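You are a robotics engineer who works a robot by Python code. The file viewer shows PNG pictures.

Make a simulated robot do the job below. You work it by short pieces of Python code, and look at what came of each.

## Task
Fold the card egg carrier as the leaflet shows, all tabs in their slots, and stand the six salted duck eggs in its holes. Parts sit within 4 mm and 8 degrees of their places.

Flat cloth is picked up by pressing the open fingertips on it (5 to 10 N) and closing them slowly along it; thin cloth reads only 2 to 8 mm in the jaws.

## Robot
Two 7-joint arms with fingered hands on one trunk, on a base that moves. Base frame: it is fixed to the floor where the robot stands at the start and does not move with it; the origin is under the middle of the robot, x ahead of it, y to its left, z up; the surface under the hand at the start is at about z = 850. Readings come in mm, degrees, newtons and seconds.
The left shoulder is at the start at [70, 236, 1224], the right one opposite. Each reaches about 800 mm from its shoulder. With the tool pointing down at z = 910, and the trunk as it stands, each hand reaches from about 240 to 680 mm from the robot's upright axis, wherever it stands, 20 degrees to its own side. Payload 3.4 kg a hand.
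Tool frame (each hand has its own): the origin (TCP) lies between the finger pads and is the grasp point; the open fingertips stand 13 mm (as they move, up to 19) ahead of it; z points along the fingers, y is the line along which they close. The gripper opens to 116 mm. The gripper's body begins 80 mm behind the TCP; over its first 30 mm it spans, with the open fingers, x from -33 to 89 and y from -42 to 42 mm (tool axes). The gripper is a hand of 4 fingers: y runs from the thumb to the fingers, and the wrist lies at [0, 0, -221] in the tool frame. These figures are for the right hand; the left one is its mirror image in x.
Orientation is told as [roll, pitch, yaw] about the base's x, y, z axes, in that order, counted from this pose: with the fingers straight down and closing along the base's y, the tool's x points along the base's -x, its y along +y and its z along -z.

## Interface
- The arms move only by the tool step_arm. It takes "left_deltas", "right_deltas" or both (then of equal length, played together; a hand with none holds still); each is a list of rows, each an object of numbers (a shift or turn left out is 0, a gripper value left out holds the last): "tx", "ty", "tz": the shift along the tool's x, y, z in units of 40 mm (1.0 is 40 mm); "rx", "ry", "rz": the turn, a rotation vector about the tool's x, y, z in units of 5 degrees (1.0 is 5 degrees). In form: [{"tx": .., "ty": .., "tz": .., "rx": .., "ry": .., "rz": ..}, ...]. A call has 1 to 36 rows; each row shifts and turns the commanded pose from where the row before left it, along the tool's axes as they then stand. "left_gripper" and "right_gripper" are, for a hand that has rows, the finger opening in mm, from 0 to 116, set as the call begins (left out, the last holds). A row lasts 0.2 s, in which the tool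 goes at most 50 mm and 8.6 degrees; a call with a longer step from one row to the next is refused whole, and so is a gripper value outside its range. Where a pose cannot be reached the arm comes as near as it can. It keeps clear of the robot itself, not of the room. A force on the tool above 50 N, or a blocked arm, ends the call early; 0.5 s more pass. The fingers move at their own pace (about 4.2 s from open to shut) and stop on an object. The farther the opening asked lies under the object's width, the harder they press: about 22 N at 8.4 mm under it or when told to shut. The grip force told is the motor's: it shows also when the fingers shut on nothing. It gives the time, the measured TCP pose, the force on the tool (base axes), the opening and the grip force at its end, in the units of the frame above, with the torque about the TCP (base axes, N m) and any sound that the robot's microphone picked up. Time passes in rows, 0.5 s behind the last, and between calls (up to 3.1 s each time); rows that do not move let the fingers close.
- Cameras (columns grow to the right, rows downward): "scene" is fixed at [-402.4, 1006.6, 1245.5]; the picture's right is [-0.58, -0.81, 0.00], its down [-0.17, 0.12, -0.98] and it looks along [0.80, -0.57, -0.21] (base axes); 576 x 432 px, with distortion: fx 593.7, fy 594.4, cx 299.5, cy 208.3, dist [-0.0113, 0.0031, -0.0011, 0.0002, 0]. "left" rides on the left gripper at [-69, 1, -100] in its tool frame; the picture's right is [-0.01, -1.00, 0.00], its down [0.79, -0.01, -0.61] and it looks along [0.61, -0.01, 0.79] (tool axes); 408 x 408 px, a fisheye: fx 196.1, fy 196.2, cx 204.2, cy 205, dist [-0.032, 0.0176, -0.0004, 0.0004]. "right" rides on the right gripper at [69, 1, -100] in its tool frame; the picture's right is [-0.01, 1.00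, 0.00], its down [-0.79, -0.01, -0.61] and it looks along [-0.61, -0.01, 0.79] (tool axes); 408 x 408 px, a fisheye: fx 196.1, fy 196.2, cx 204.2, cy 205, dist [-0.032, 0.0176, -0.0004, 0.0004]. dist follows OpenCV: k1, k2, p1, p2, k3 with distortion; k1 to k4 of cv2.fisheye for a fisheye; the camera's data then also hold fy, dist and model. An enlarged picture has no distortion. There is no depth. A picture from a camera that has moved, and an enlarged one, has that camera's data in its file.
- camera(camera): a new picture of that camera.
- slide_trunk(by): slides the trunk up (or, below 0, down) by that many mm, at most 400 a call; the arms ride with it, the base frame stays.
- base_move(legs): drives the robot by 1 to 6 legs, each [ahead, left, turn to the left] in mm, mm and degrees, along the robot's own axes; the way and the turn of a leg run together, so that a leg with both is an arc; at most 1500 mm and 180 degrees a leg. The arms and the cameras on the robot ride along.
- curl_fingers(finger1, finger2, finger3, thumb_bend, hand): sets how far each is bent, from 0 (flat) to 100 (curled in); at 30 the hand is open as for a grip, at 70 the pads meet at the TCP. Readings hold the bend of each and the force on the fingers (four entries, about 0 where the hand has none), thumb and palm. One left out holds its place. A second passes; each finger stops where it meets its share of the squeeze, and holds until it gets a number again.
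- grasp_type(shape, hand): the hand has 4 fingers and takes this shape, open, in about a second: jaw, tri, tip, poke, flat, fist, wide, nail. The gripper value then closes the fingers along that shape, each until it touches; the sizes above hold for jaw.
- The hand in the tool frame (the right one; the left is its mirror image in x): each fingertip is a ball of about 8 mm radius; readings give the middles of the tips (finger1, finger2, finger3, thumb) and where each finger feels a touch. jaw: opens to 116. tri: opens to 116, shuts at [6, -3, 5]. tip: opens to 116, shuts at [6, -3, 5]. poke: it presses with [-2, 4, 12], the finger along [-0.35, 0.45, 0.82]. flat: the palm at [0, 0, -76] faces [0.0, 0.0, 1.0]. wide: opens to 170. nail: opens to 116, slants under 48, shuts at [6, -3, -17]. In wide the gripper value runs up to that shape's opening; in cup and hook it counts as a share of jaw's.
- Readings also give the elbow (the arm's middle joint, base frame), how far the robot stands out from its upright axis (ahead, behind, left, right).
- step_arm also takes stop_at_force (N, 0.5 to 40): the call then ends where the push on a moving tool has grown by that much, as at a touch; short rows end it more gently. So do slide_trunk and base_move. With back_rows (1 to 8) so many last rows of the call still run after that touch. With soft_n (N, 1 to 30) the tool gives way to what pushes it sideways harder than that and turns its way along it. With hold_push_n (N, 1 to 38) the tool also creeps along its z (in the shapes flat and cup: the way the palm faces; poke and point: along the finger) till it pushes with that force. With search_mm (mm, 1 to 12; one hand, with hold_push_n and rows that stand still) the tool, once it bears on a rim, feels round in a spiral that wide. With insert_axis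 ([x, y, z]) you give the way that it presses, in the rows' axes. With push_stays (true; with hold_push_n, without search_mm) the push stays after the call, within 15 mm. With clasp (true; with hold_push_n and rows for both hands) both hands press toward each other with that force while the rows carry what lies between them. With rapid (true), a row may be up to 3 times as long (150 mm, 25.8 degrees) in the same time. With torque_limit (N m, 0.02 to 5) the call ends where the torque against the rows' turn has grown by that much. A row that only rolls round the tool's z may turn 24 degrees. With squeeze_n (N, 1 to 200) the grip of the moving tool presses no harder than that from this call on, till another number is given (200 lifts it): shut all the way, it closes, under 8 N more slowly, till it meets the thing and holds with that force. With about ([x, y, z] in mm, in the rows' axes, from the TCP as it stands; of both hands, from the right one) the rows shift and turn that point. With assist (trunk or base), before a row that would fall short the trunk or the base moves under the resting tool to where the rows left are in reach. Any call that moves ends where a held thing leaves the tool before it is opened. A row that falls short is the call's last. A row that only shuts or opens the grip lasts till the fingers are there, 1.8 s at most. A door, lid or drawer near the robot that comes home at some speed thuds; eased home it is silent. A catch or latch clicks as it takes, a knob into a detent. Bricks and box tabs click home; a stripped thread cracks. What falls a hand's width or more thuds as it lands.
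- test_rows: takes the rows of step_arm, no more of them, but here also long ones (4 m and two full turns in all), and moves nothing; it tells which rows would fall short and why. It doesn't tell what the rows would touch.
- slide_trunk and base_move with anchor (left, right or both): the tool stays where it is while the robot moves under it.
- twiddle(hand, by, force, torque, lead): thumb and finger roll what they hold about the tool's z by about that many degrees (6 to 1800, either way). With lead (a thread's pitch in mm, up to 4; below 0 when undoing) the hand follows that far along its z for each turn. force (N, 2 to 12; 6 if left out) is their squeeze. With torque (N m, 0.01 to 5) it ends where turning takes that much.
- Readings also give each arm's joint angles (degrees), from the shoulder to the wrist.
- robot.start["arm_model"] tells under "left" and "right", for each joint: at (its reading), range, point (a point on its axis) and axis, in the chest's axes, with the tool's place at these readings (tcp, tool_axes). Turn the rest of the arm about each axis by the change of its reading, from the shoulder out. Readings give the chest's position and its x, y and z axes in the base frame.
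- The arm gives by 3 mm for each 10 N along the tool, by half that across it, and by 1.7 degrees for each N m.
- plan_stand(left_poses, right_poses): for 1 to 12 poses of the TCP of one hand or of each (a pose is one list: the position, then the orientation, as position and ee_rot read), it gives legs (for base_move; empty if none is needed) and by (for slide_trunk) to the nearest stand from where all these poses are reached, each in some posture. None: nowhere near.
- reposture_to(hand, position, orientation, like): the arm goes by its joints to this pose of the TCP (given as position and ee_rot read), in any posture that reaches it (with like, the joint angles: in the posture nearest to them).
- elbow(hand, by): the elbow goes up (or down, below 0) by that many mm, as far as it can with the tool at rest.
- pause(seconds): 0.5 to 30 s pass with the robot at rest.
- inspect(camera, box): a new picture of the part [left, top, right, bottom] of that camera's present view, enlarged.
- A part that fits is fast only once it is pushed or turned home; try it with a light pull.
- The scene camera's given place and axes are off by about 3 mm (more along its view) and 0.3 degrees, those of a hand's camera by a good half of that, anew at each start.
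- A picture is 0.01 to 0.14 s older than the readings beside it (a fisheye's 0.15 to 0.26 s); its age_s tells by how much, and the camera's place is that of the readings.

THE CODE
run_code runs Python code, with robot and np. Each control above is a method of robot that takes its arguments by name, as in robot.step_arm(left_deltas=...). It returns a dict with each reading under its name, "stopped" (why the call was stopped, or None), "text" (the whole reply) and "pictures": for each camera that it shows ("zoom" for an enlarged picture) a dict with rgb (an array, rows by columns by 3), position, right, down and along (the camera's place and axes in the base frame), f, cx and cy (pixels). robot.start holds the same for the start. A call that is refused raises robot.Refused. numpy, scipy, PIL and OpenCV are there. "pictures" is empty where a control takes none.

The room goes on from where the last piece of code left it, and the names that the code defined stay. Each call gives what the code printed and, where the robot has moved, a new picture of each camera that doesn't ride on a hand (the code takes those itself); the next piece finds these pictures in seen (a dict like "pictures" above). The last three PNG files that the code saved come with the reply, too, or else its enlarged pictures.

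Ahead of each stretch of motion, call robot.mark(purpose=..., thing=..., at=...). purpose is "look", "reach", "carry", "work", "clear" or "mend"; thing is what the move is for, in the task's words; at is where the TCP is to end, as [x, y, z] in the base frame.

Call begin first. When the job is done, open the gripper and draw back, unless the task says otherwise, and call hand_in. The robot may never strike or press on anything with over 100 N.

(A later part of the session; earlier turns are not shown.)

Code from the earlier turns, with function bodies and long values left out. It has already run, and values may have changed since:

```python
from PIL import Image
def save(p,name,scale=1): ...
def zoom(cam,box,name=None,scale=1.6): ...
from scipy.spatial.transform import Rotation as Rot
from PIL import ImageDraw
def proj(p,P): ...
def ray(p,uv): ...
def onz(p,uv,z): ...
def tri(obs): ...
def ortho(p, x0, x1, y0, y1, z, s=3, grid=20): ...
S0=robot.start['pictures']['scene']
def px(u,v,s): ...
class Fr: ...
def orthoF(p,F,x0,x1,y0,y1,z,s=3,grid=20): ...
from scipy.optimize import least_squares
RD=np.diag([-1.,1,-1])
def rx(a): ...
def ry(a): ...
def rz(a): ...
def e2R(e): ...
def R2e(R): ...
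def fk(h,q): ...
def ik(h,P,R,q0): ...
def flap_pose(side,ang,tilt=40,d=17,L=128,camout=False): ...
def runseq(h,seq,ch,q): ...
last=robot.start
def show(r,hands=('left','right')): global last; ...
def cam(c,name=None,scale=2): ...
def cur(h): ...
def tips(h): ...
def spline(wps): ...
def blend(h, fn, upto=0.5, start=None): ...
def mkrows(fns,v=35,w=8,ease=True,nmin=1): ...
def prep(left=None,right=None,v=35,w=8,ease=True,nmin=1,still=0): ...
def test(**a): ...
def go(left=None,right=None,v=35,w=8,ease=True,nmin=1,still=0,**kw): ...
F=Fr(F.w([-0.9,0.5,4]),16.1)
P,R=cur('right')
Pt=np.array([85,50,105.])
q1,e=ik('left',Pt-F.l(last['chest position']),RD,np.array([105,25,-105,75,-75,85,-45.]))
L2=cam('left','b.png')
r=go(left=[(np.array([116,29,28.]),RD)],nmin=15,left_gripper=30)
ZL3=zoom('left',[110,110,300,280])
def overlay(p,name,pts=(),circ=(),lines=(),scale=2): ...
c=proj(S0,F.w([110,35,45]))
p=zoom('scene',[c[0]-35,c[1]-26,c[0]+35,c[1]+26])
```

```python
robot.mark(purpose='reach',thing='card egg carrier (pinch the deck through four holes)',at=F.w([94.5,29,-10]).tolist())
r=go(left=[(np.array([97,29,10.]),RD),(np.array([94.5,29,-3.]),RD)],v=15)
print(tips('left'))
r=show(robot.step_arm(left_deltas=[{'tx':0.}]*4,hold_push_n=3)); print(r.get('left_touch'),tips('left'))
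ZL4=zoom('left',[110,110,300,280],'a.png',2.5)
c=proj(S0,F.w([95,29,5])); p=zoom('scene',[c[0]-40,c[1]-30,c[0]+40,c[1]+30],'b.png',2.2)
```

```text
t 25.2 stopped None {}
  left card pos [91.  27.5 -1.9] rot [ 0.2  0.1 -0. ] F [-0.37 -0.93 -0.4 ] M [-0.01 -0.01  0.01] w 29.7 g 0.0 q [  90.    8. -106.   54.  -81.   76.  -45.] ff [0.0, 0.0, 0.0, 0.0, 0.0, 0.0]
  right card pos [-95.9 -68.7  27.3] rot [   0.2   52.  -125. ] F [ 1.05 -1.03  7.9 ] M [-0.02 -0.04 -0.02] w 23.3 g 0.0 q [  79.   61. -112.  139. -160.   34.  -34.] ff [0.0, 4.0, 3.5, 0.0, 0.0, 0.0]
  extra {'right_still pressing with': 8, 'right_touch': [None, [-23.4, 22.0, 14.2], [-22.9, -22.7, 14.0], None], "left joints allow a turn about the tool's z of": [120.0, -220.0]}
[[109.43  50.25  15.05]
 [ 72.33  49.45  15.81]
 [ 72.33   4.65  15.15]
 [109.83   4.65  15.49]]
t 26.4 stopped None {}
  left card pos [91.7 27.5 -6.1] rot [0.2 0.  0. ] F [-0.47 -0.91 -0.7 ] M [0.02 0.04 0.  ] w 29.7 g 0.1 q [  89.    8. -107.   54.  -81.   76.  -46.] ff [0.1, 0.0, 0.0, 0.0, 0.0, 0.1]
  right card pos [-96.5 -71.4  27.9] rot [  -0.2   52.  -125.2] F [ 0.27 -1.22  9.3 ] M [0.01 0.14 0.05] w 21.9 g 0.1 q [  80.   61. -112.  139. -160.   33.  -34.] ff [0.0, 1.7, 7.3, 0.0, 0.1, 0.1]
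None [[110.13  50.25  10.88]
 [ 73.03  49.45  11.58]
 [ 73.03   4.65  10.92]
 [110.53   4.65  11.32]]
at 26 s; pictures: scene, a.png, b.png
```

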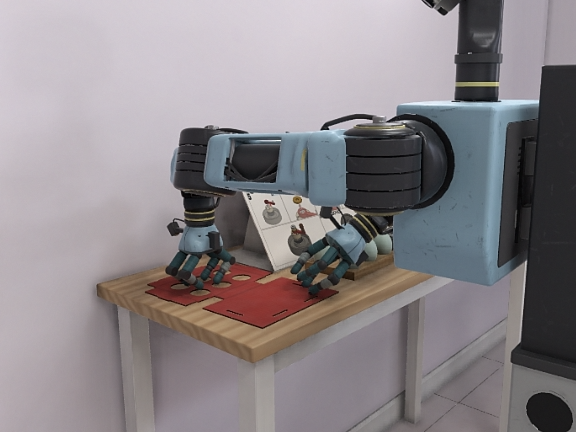

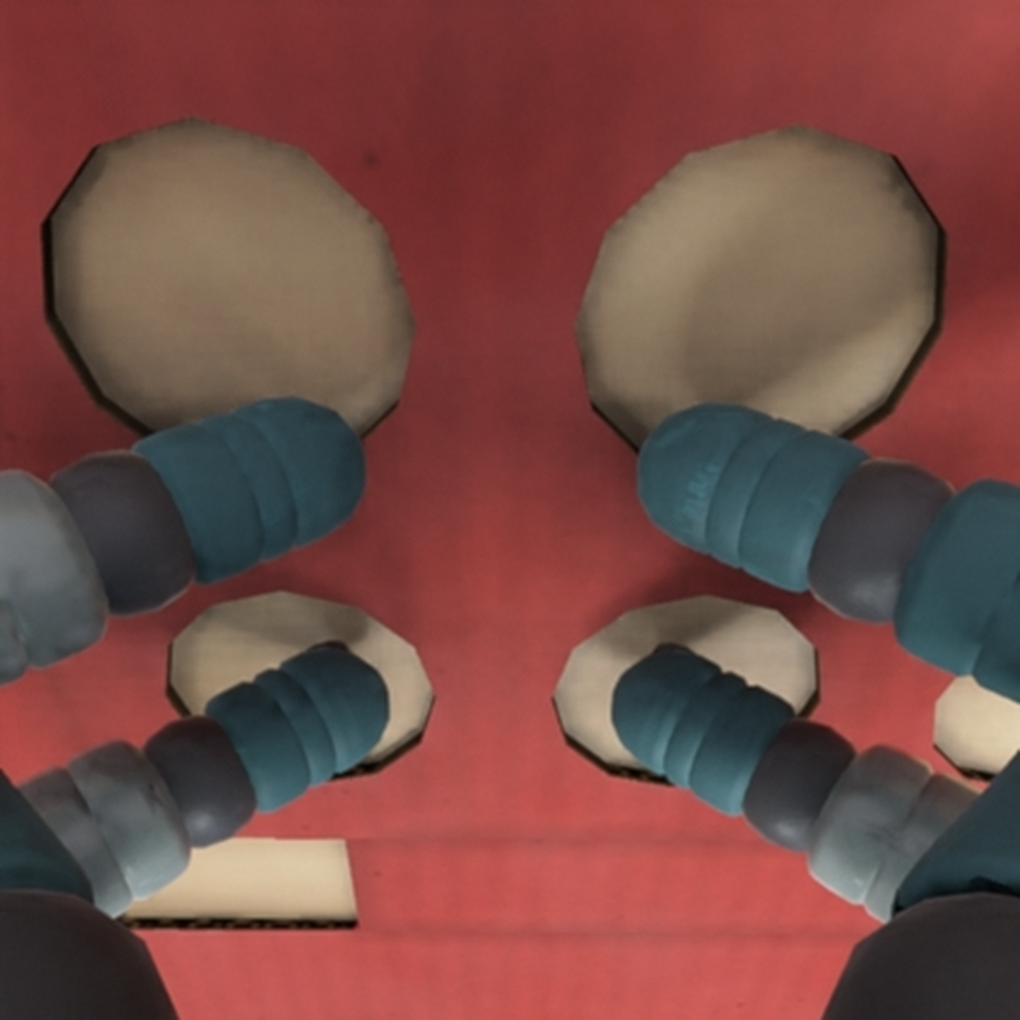

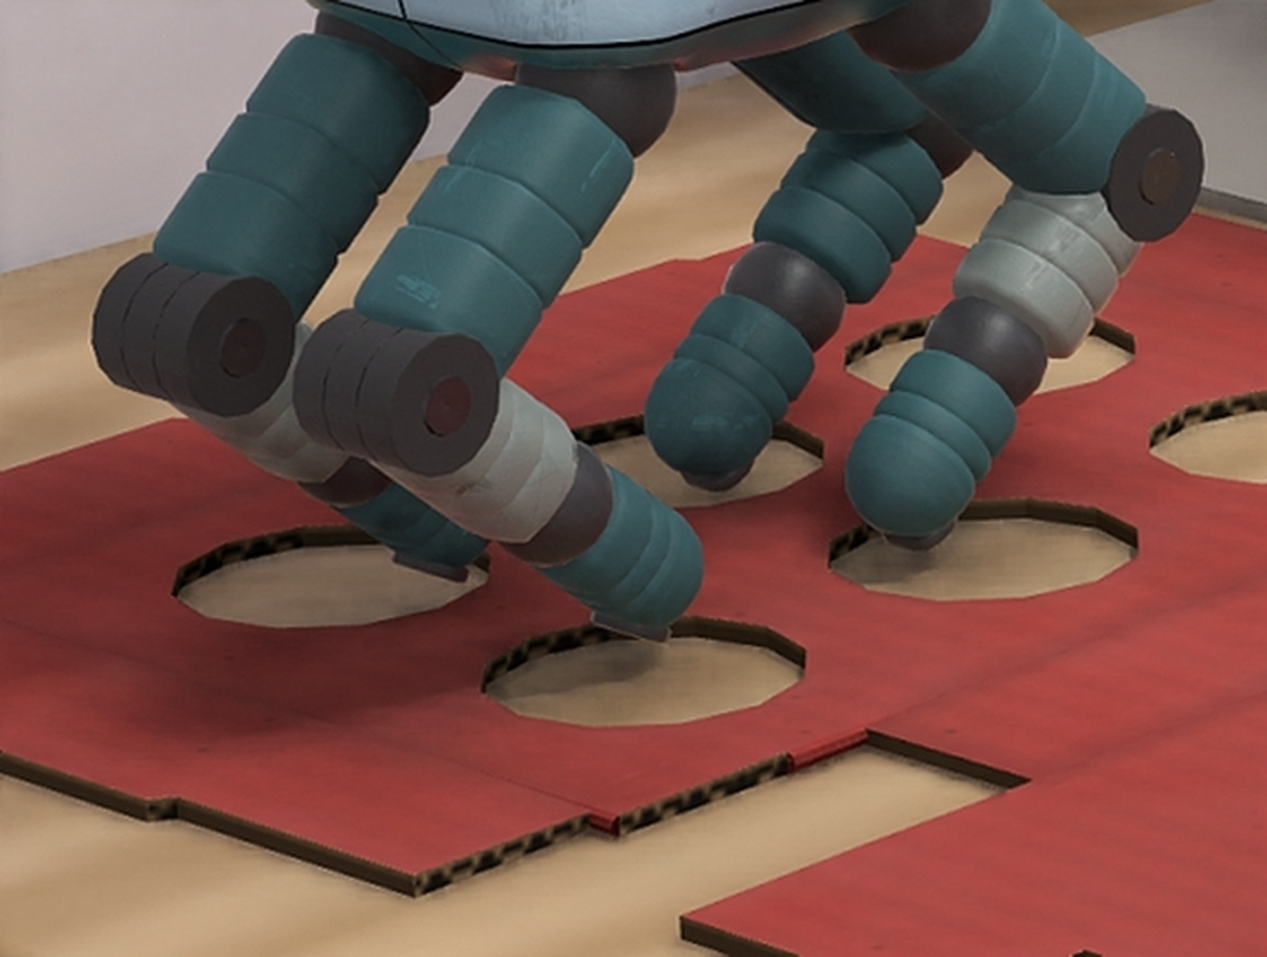

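```python
orthoF(ZL4,F,-10,200,-70,140,0,4.5,10).save('b.png')
for uv in [(415,330),(576,325),(434,700),(553,700)]:
    print(F.l(onz(ZL4,px(*uv,2.5),852))-cur('left')[0])
print(last['text'])
```

```text
[31.22 12.54  6.1 ]
[32.   -5.39  6.1 ]
[-27.4   12.73   6.1 ]
[-27.17  -5.42   6.1 ]
time_s: 26.4
left_position: [644.5, 502.1, 845.9]
left_ee_rot: [0.2, 0.0, 16.1]
left_contact_force: [-0.2, -1.0, -0.7]
left_mean force: [0.22, 0.08, 0.07]
left_moment: [0.01, 0.04, 0.0]
left_grip_width: 29.7
left_grip_force: 0.1
left_shape: nail
left_bend: [64.0, 64.0, 64.0, 48.0]
left_finger forces: [0.1, 0.0, 0.0, 0.0, 0.0, 0.1]
left_fingertips: [[-18.4, 22.8, -16.9], [18.7, 22.0, -17.6], [18.7, -22.8, -17.1], [-18.8, -22.8, -17.5]]
left_joint angles: [89.0, 8.2, -106.7, 54.0, -80.8, 75.8, -45.6]
left_elbow: [371.7, 617.4, 1140.2]
right_position: [491.1, 354.9, 879.9]
right_ee_rot: [-0.2, 52.0, -109.1]
right_contact_force: [0.6, -1.1, 9.3]
right_mean force: [0.45, -0.98, 8.02]
right_still pressing with: 8
right_moment: [-0.03, 0.14, 0.05]
right_grip_width: 21.9
right_grip_force: 0.1
right_shape: jaw
right_bend: [62.0, 61.0, 62.0, 63.0]
right_finger forces: [0.0, 1.7, 7.3, 0.0, 0.1, 0.1]
right_fingertips: [[18.5, 19.4, 5.0], [-19.1, 21.3, 5.1], [-19.3, -19.7, 5.2], [19.2, -19.7, 5.2]]
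right_touch: [-, [-23.7, 22.8, 14.3], [-23.1, -22.2, 14.1], -]
right_joint angles: [79.6, 60.7, -111.7, 138.6, -160.0, 33.2, -34.1]
right_elbow: [452.7, -96.8, 1112.3]
left joints allow a turn about the tool's z of: [120.0, -220.0]
trunk travel left (down, up): [-657.0, 283.0]
robot x, y, heading: [104.0, 280.0, 16.3]
stands out: [672.0, 263.0, 321.0, 529.0]
chest position: [111.3, 280.7, 1150.6]
chest axes: [[0.9586, 0.2848, -0.002], [-0.2848, 0.9586, 0.0008], [0.0022, -0.0002, 1.0]]
at 26 s; pictures: b.png
```

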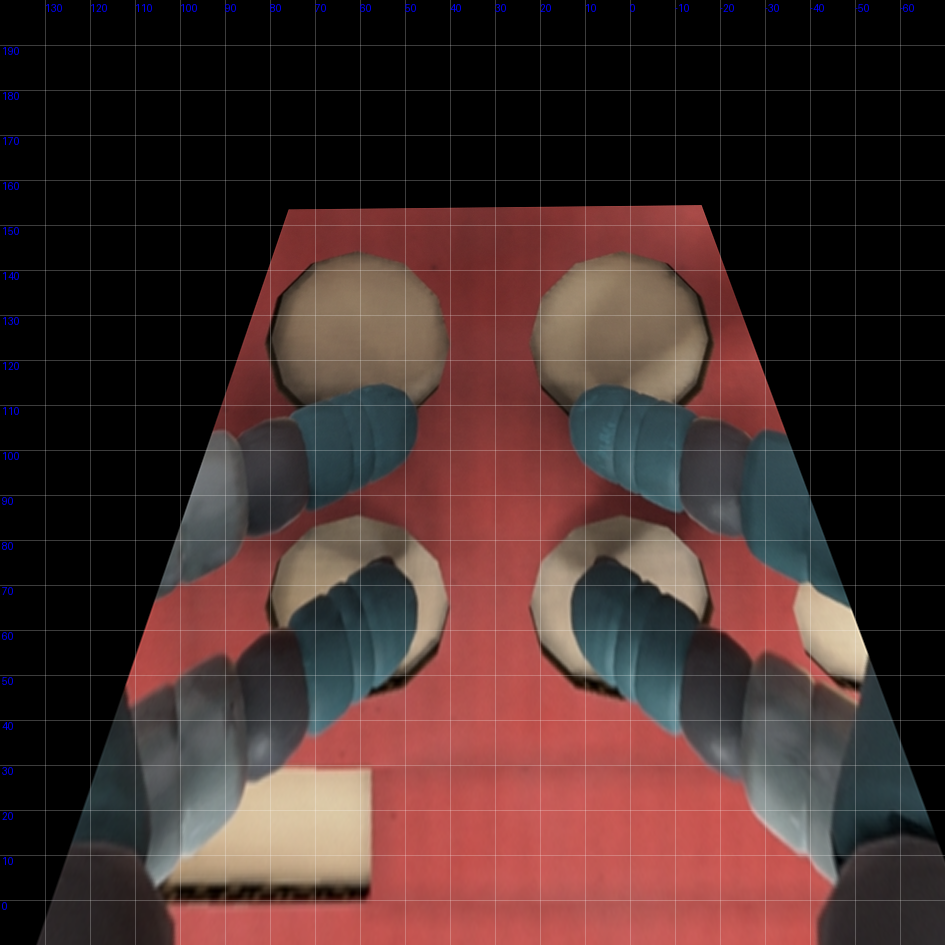

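```python
def rel(h,d,n=1):
    P,R=cur(h); t=R.T@np.array(d,float)/40/n
    return [{'tx':float(t[0]),'ty':float(t[1]),'tz':float(t[2])}]*n
Z=[{'tx':0.}]
r=show(robot.step_arm(left_deltas=rel('left',[2.5,1,-1])+rel('left',[0,0,-2])+Z*4,hold_push_n=3),('left',)); print(r.get('left_touch'),r.get('left_mean force'))
if sum(r['left_finger forces'])>1.5 and cur('left')[0][2]<-8.5:
    r=show(robot.step_arm(left_deltas=Z*7,left_gripper=0,squeeze_n=14,hold_push_n=3),('left',)); print(r.get('left_touch'),r['left_fingertips'],r.get('left_mean force'))
ZL5=zoom('left',[110,110,300,280],'a.png',2.5)
p=zoom('scene',[c[0]-40,c[1]-30,c[0]+40,c[1]+30],'b.png',2.2)
```

```text
t 27.8 stopped None {}
  left card pos [ 95.2  29.  -10.6] rot [0.2 0.  0. ] F [-0.89  0.88  4.6 ] M [-0.02  0.03  0.05] w 30.2 g 0.0 q [  88.    8. -107.   52.  -81.   76.  -47.] ff [1.2, 1.0, 1.3, 0.1, 0.1, 0.1]
[[-18.5, 21.0, -7.5], [18.0, 21.4, -7.4], [18.2, -20.9, -8.4], None] [-0.95, -0.12, 4.27]
t 30.6 stopped None {}
  left card pos [ 95.4  29.5 -10.5] rot [ 0.2  0.1 -0. ] F [-0.51  0.04  3.6 ] M [-0.01  0.07  0.03] w 20.2 g 14.1 q [  88.    7. -107.   52.  -81.   76.  -47.] ff [13.2, 13.9, 14.5, 0.1, 13.0, 0.0]
[[-14.6, 14.8, -8.2], [13.9, 17.3, -9.0], [14.7, -16.7, -8.3], [-13.9, -15.3, -9.0]] [[-19.1, 17.5, -17.0], [19.0, 19.5, -16.9], [19.0, -18.9, -17.1], [-19.0, -17.3, -18.0]] [0.35, -0.48, 2.77]
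at 31 s; pictures: scene, a.png, b.png
```

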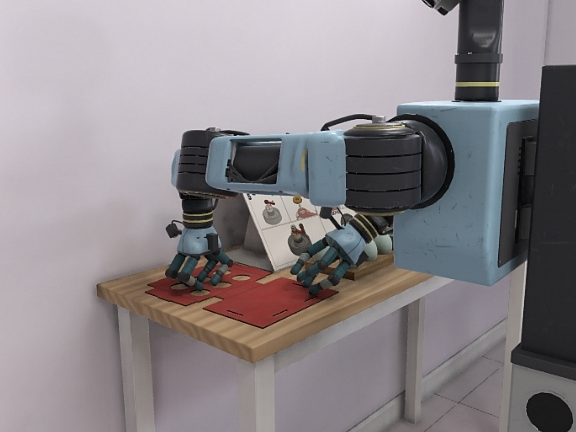

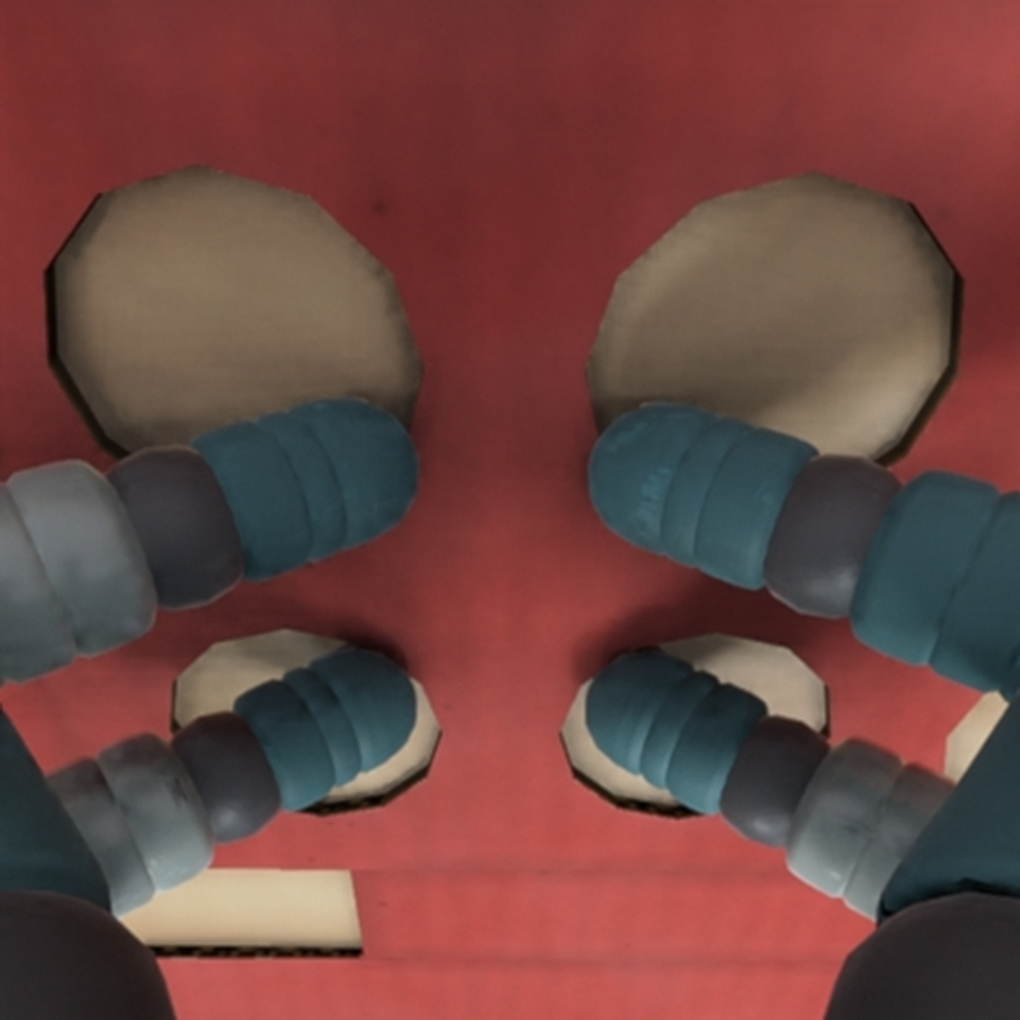

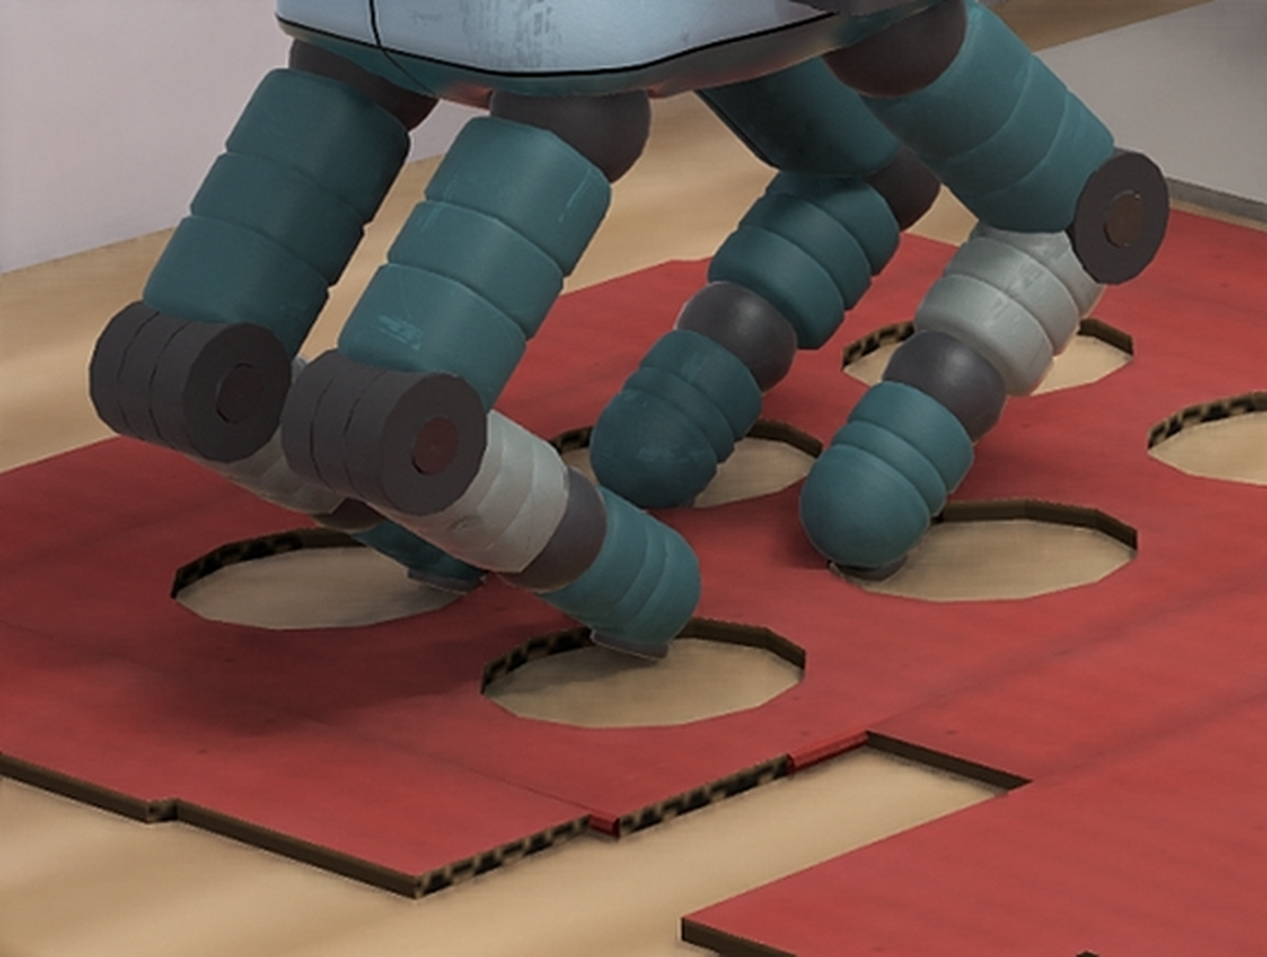

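```python
def arc(start,pivot,axis,ang,extra=(0,0,0)):
    P0,R0=start; pivot=np.array(pivot,float); axis=np.array(axis,float)
    def f(s):
        Q=Rot.from_rotvec(axis*np.radians(ang*s)).as_matrix()
        return pivot+Q@(P0-pivot)+np.array(extra)*s, Q@R0
    return f
G0=(np.array([95,29,-10.5]),RD); H1=np.array([0,0,-1.5])
r=test(left=arc(G0,H1,[0,-1,0],90),w=5)
robot.mark(purpose='work',thing='card egg carrier (fold the back wall up)',at=F.w(arc(G0,H1,[0,-1,0],90)(1)[0]).tolist())
r=go(left=arc(G0,H1,[0,-1,0],40,extra=(0,0,.9)),w=5,still=3); print(r.get('left_mean force')@F.R)
Zs=zoom('scene',[120,160,350,335],'a.png',2.2)
L6=cam('left','b.png')
```

```text
[20] left hand would fall short: row 20 (row 20: joint 3, 5 at its end (1 is at the shoulder); short by 4.0 mm and 2.0 degrees; another posture of the arm reaches the last pose; with assist the robot looks for a place from which the rows are in reach)
left fingertips at the last pose, as now bent (base frame): [[543.0, 491.0, 963.0], [543.0, 493.0, 925.0], [553.0, 457.0, 925.0], [552.0, 458.0, 963.0]]
t 33.6 stopped None {}
  left card pos [77.  31.  52.8] rot [  0.1 -40.6   0.3] F [ 1.53  0.6  -1.6 ] M [-0.02 -0.11  0.04] w 20.2 g 14.4 q [ 103.   24. -118.  106. -129.   63.    7.] ff [16.0, 13.7, 13.8, 0.1, 13.9, 0.0]
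  right card pos [-97.1 -70.4  28.4] rot [   0.1   52.  -125. ] F [-2.13 -1.99  7.5 ] M [-0.06  0.05 -0.01] w 22.2 g 0.0 q [  79.   61. -112.  139. -160.   34.  -34.] ff [0.0, 4.9, 4.0, 0.0, 0.0, 0.1]
  extra {'left_mean force': [1.45, 1.94, -1.11], 'left_touch': [[-13.1, 15.0, -9.5], [13.8, 16.8, -8.3], [13.8, -17.7, -7.4], [-14.2, -15.1, -8.4]], 'right_mean force': [-1.23, -1.73, 8.67], 'right_still pressing with': 8, 'right_touch': [None, [-22.3, 22.1, 14.4], [-23.2, -21.5, 14.4], None], "left joints allow a turn about the tool's z of": [200.0, -200.0]}
[ 1.93  1.46 -1.11]
at 34 s; pictures: scene, a.png, b.png
```

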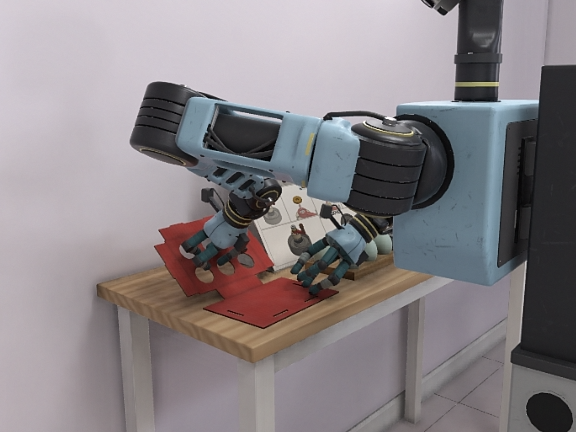

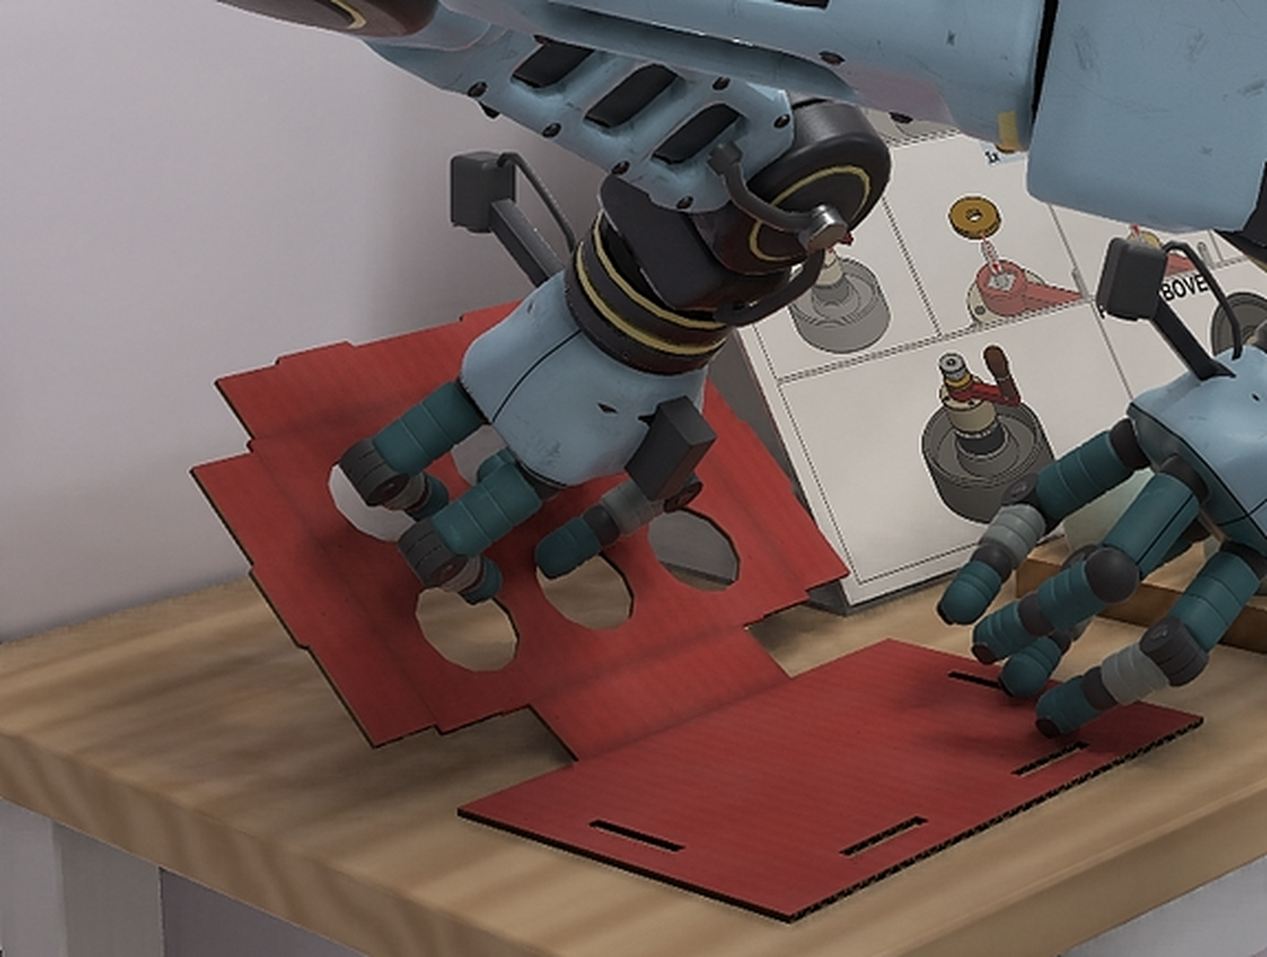

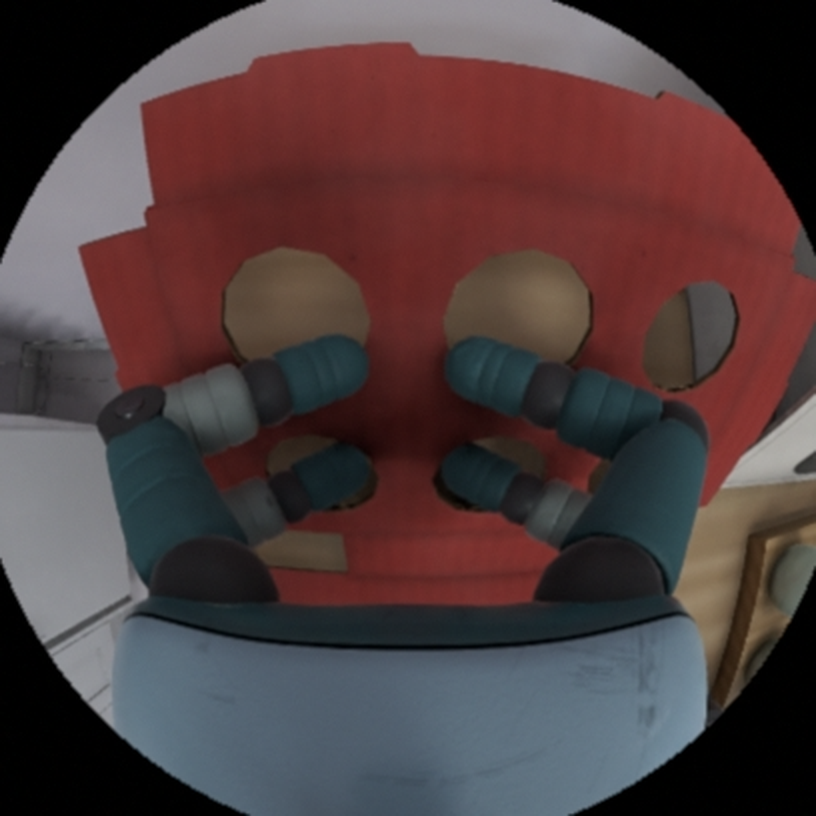

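```python
G1=arc(G0,H1,[0,-1,0],40,extra=(0,0,.9))(1)
r=go(left=arc(G1,H1,[0,-1,0],45),w=5,still=3); print(r.get('left_mean force')@F.R)
dS=np.array([0.7,2.3,6.3])
def fixS(p):
    q=dict(p); q['position']=np.array([-402.4,1006.6,1245.5])+dS; return q
def zs(center,half,name=None,scale=2.2):
    c=proj(fixS(S0),F.w(center)); p=fixS(zoom('scene',[c[0]-half,c[1]-half*.75,c[0]+half,c[1]+half*.75]))
    if name: save(p,name,scale)
    return p
# card model: st = du,dv,dyaw,h1,h2,fl,fr,ft
W,DL,DW,FH=29.7,128.,94.5,28.4
def T(R=np.eye(3),t=(0,0,0)):
    M=np.eye(4); M[:3,:3]=R; M[:3,3]=t; return M
def frames(st):
    du,dv,dy,h1,h2,fl,fr,ft=st[:8]
    B=T(rz(dy),[du,dv,-1.5]); Wl=B@T(ry(-h1)); D=Wl@T(ry(-h2),[W,0,0])
    return dict(base=B,wall=Wl,deck=D,fl=D@T(rx(fl),[0,DW,0]),fr=D@T(rx(-fr),[0,-DW,0]),ft=D@T(ry(-ft),[DL,0,0]))
def rect(a,b,c,d): return [(a,c),(b,c),(b,d),(a,d),(a,c)]
sf=[(4,0),(4,FH),(47,FH),(47,FH+3),(81,FH+3),(81,FH),(124,FH),(124,0)]
OUT=dict(base=[rect(-146,0,-112.5,112.5),rect(-84,-44,91.5,97.5),rect(-84,-44,-97.5,-91.5),rect(-131,-125,25,65),rect(-131,-125,-65,-25)],wall=[rect(0,W,-55,55)],
 deck=[rect(0,DL,-DW,DW)]+[[(u+20.3*np.cos(a),v+20.3*np.sin(a)) for a in np.radians(np.arange(0,361,30))] for u in (35,93) for v in (-58,0,58)],
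 fl=[sf],fr=[[(a,-b) for a,b in sf]],ft=[[(0,-91),(FH,-91),(FH,-62),(FH+3,-62),(FH+3,-28),(FH,-28),(FH,28),(FH+3,28),(FH+3,62),(FH,62),(FH,91),(0,91)]])
def mp(st,k,x):
    M=frames(st)[k]; return np.asarray(x,float)@M[:3,:3].T+M[:3,3]
def mlines(st,p):
    fr=frames(st); o=F.l(p['position']); Ls=[]
    for k,polys in OUT.items():
        s=1.5*np.sign((o-fr[k][:3,3])@fr[k][:3,2])
        for pl in polys: Ls.append(mp(st,k,[(a,b,s) for a,b in pl]))
    return Ls
def fit(st,free,obs):
    st=np.array(st,float)
    def f(x):
        s=st.copy(); s[free]=x
        return np.concatenate([(proj(p,F.w(mp(s,k,X)))-np.array(uv))*np.linalg.norm(F.w(mp(s,k,X))-p['position'])/p['f'] for p,k,X,uv in obs])
    s=least_squares(f,st[free]); st[free]=s.x; print('fit',st.round(1),'res mm',s.fun.round(1)); return st
Zs=zs([-30,0,70],115); st=[0,0,0,85,0,0,0,0]
overlay(Zs,'a.png',lines=mlines(st,Zs),scale=2.2)
```

```text
t 37.0 stopped None {}
  left card pos [16.1 28.8 93.4] rot [  0.4 -85.4  -0.2] F [2.91 3.22 5.4 ] M [-0.03 -0.01  0.01] w 19.7 g 13.8 q [ 111.   -3. -146.  122. -164.  101.   63.] ff [18.4, 15.6, 14.3, 0.1, 14.1, 0.0]
  right card pos [-97.7 -70.5  28.3] rot [  -0.1   52.1 -125.1] F [-1.91 -1.95  7.4 ] M [-0.03  0.08  0.01] w 22.5 g 0.1 q [  79.   61. -112.  138. -160.   33.  -34.] ff [0.0, 3.1, 4.9, 0.0, 0.0, 0.0]
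  extra {'left_mean force': [0.91, 4.3, 4.77], 'left_touch': [[-14.1, 15.2, -9.0], [14.5, 17.4, -8.6], [13.8, -16.9, -7.8], [-13.3, -15.2, -9.4]], 'right_mean force': [-0.63, -2.43, 8.28], 'right_still pressing with': 8, 'right_touch': [None, [-23.0, 23.3, 14.4], [-22.5, -21.9, 14.2], None], "left joints allow a turn about the tool's z of": [230.0, -110.0]}
[2.07 3.88 4.77]
at 37 s; pictures: scene, a.png
```

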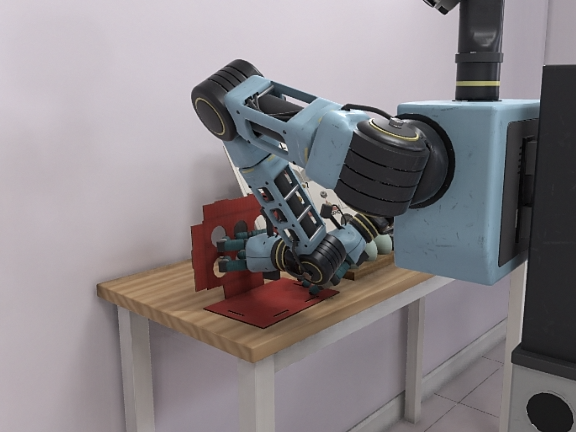

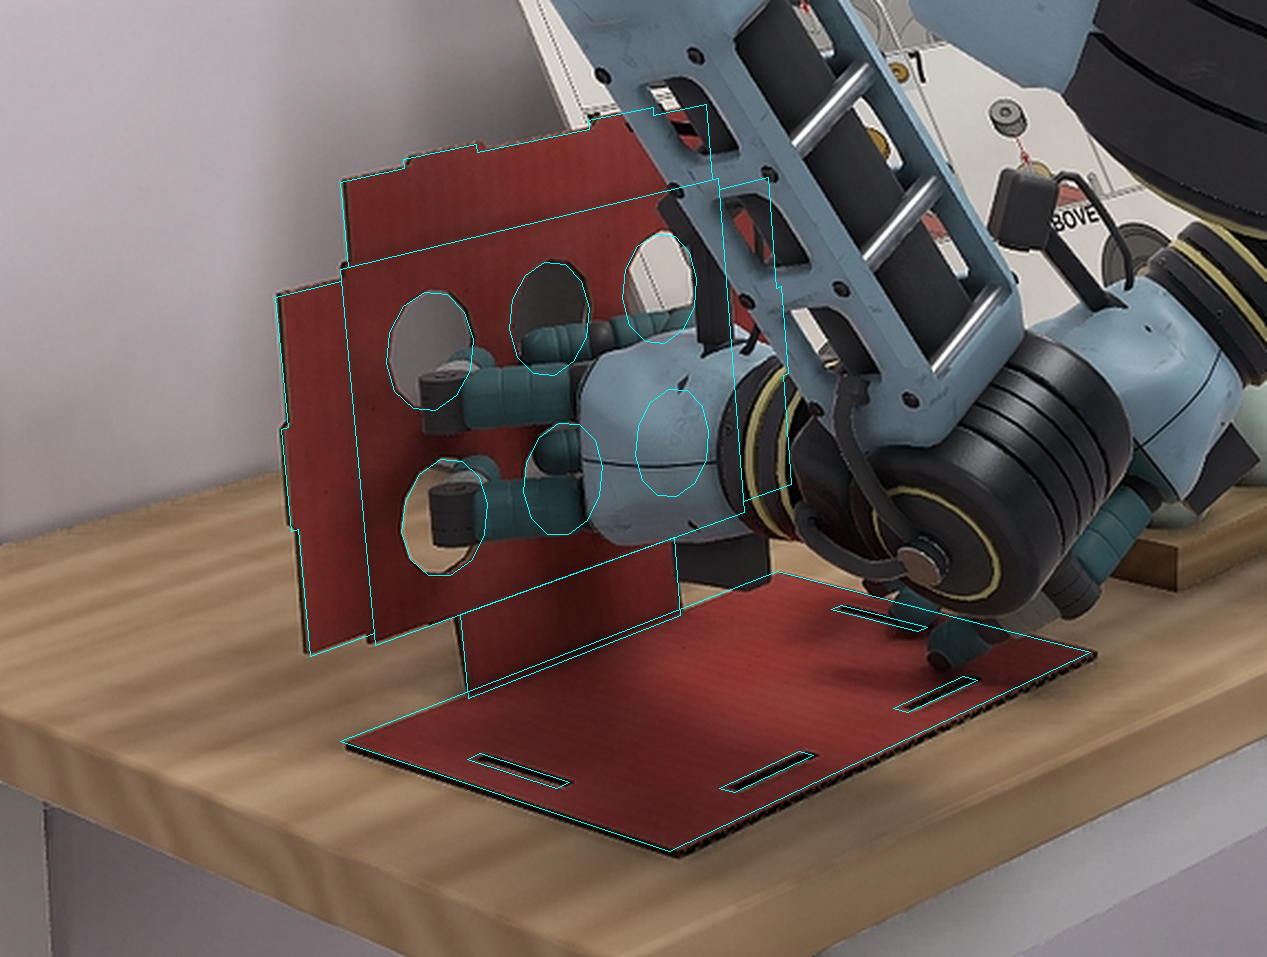

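```python
robot.mark(purpose='clear',thing='card egg carrier (let go of the deck)',at=last['left_position'])
r=show(robot.step_arm(left_deltas=Z*3,left_gripper=36)); print(r.get('left_touch'))
Zs=zs([-10,0,70],115)
overlay(Zs,'a.png',lines=mlines(st,Zs),scale=2.2)
```

```text
t 39.1 stopped None {}
  left card pos [16.3 28.7 93. ] rot [  2.8 -85.3  -2.6] F [0.4 0.3 0.4] M [0. 0. 0.] w 35.6 g 0.0 q [ 111.   -3. -146.  122. -164.  101.   63.] ff [0.0, 0.1, 0.0, 0.0, 0.0, 0.1]
  right card pos [-96.7 -70.9  28.1] rot [   0.2   52.  -124.9] F [-0.   -1.46  7.2 ] M [-0.11 -0.05  0.  ] w 22.5 g 0.1 q [  79.   61. -112.  138. -160.   34.  -34.] ff [0.0, 6.2, 1.5, 0.1, 0.0, 0.0]
None
at 39 s; pictures: scene, a.png
```

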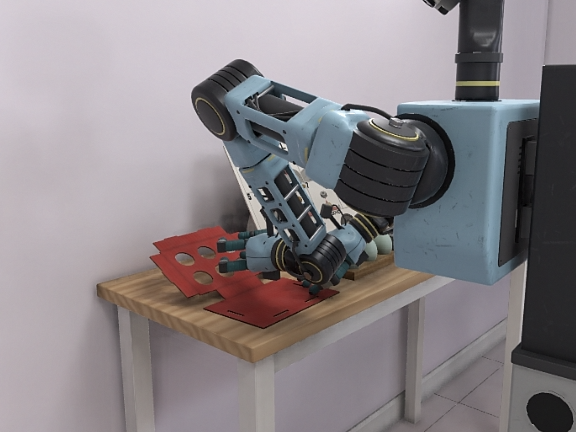

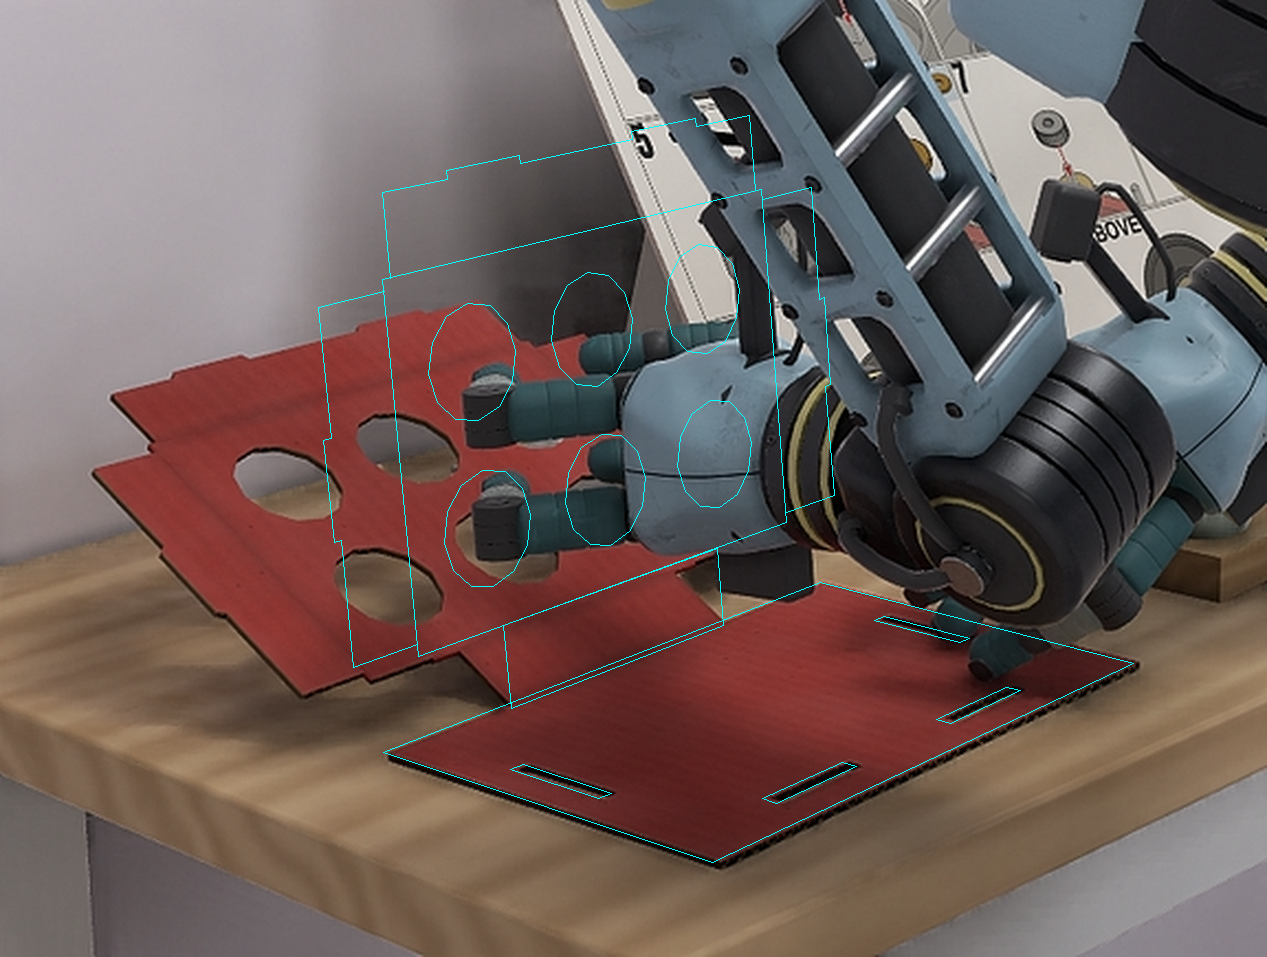

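```python
obs=[(Zs,'ft',(FH,91,1.5),px(112,393,2.2)),(Zs,'fl',(124,FH,1.5),px(93,468,2.2)),(Zs,'fl',(4,FH,1.5),px(306,693,2.2)),(Zs,'deck',(0,DW,1.5),px(371,679,2.2)),(Zs,'deck',(0,55,1.5),px(461,652,2.2)),(Zs,'base',(0,112.5,1.5),px(388,754,2.2)),(Zs,'base',(-146,112.5,1.5),px(720,862,2.2)),(Zs,'base',(-146,-112.5,1.5),px(1139,661,2.2))]
st=fit([0,0,0,35,0,0,0,0],[0,1,2,3,4],obs)
Za=zs([90,40,50],70); overlay(Za,'a.png',lines=mlines(st,Za),scale=2.2)
r=show(robot.pause(seconds=2))
Zb=zs([90,40,50],70); overlay(Zb,'b.png',lines=mlines(st,Zb),scale=2.2)
```

```text
fit [-1.1  0.1  0.6 31.  -1.4  0.   0.   0. ] res mm [ 0.6 -0.   0.5  0.5 -0.6  0.9  1.4  0.3 -0.7 -1.2 -0.1  0.   0.2  0.2
 -1.4  0.5]
t 41.1 stopped None {}
  left card pos [16.2 28.7 93.1] rot [  2.8 -85.3  -2.6] F [-0.13 -0.8  -0.1 ] M [-0.01  0.03  0.01] w 35.6 g 0.1 q [ 111.   -3. -146.  122. -164.  101.   63.] ff [0.0, 0.0, 0.1, 0.1, 0.0, 0.0]
  right card pos [-96.8 -71.   28.2] rot [   0.2   52.  -124.9] F [-0.17 -1.3   7.6 ] M [-0.09 -0.01 -0.01] w 22.4 g 0.1 q [  79.   61. -112.  138. -160.   33.  -34.] ff [0.1, 4.6, 3.2, 0.1, 0.1, 0.1]
at 41 s; pictures: scene, a.png, b.png
```

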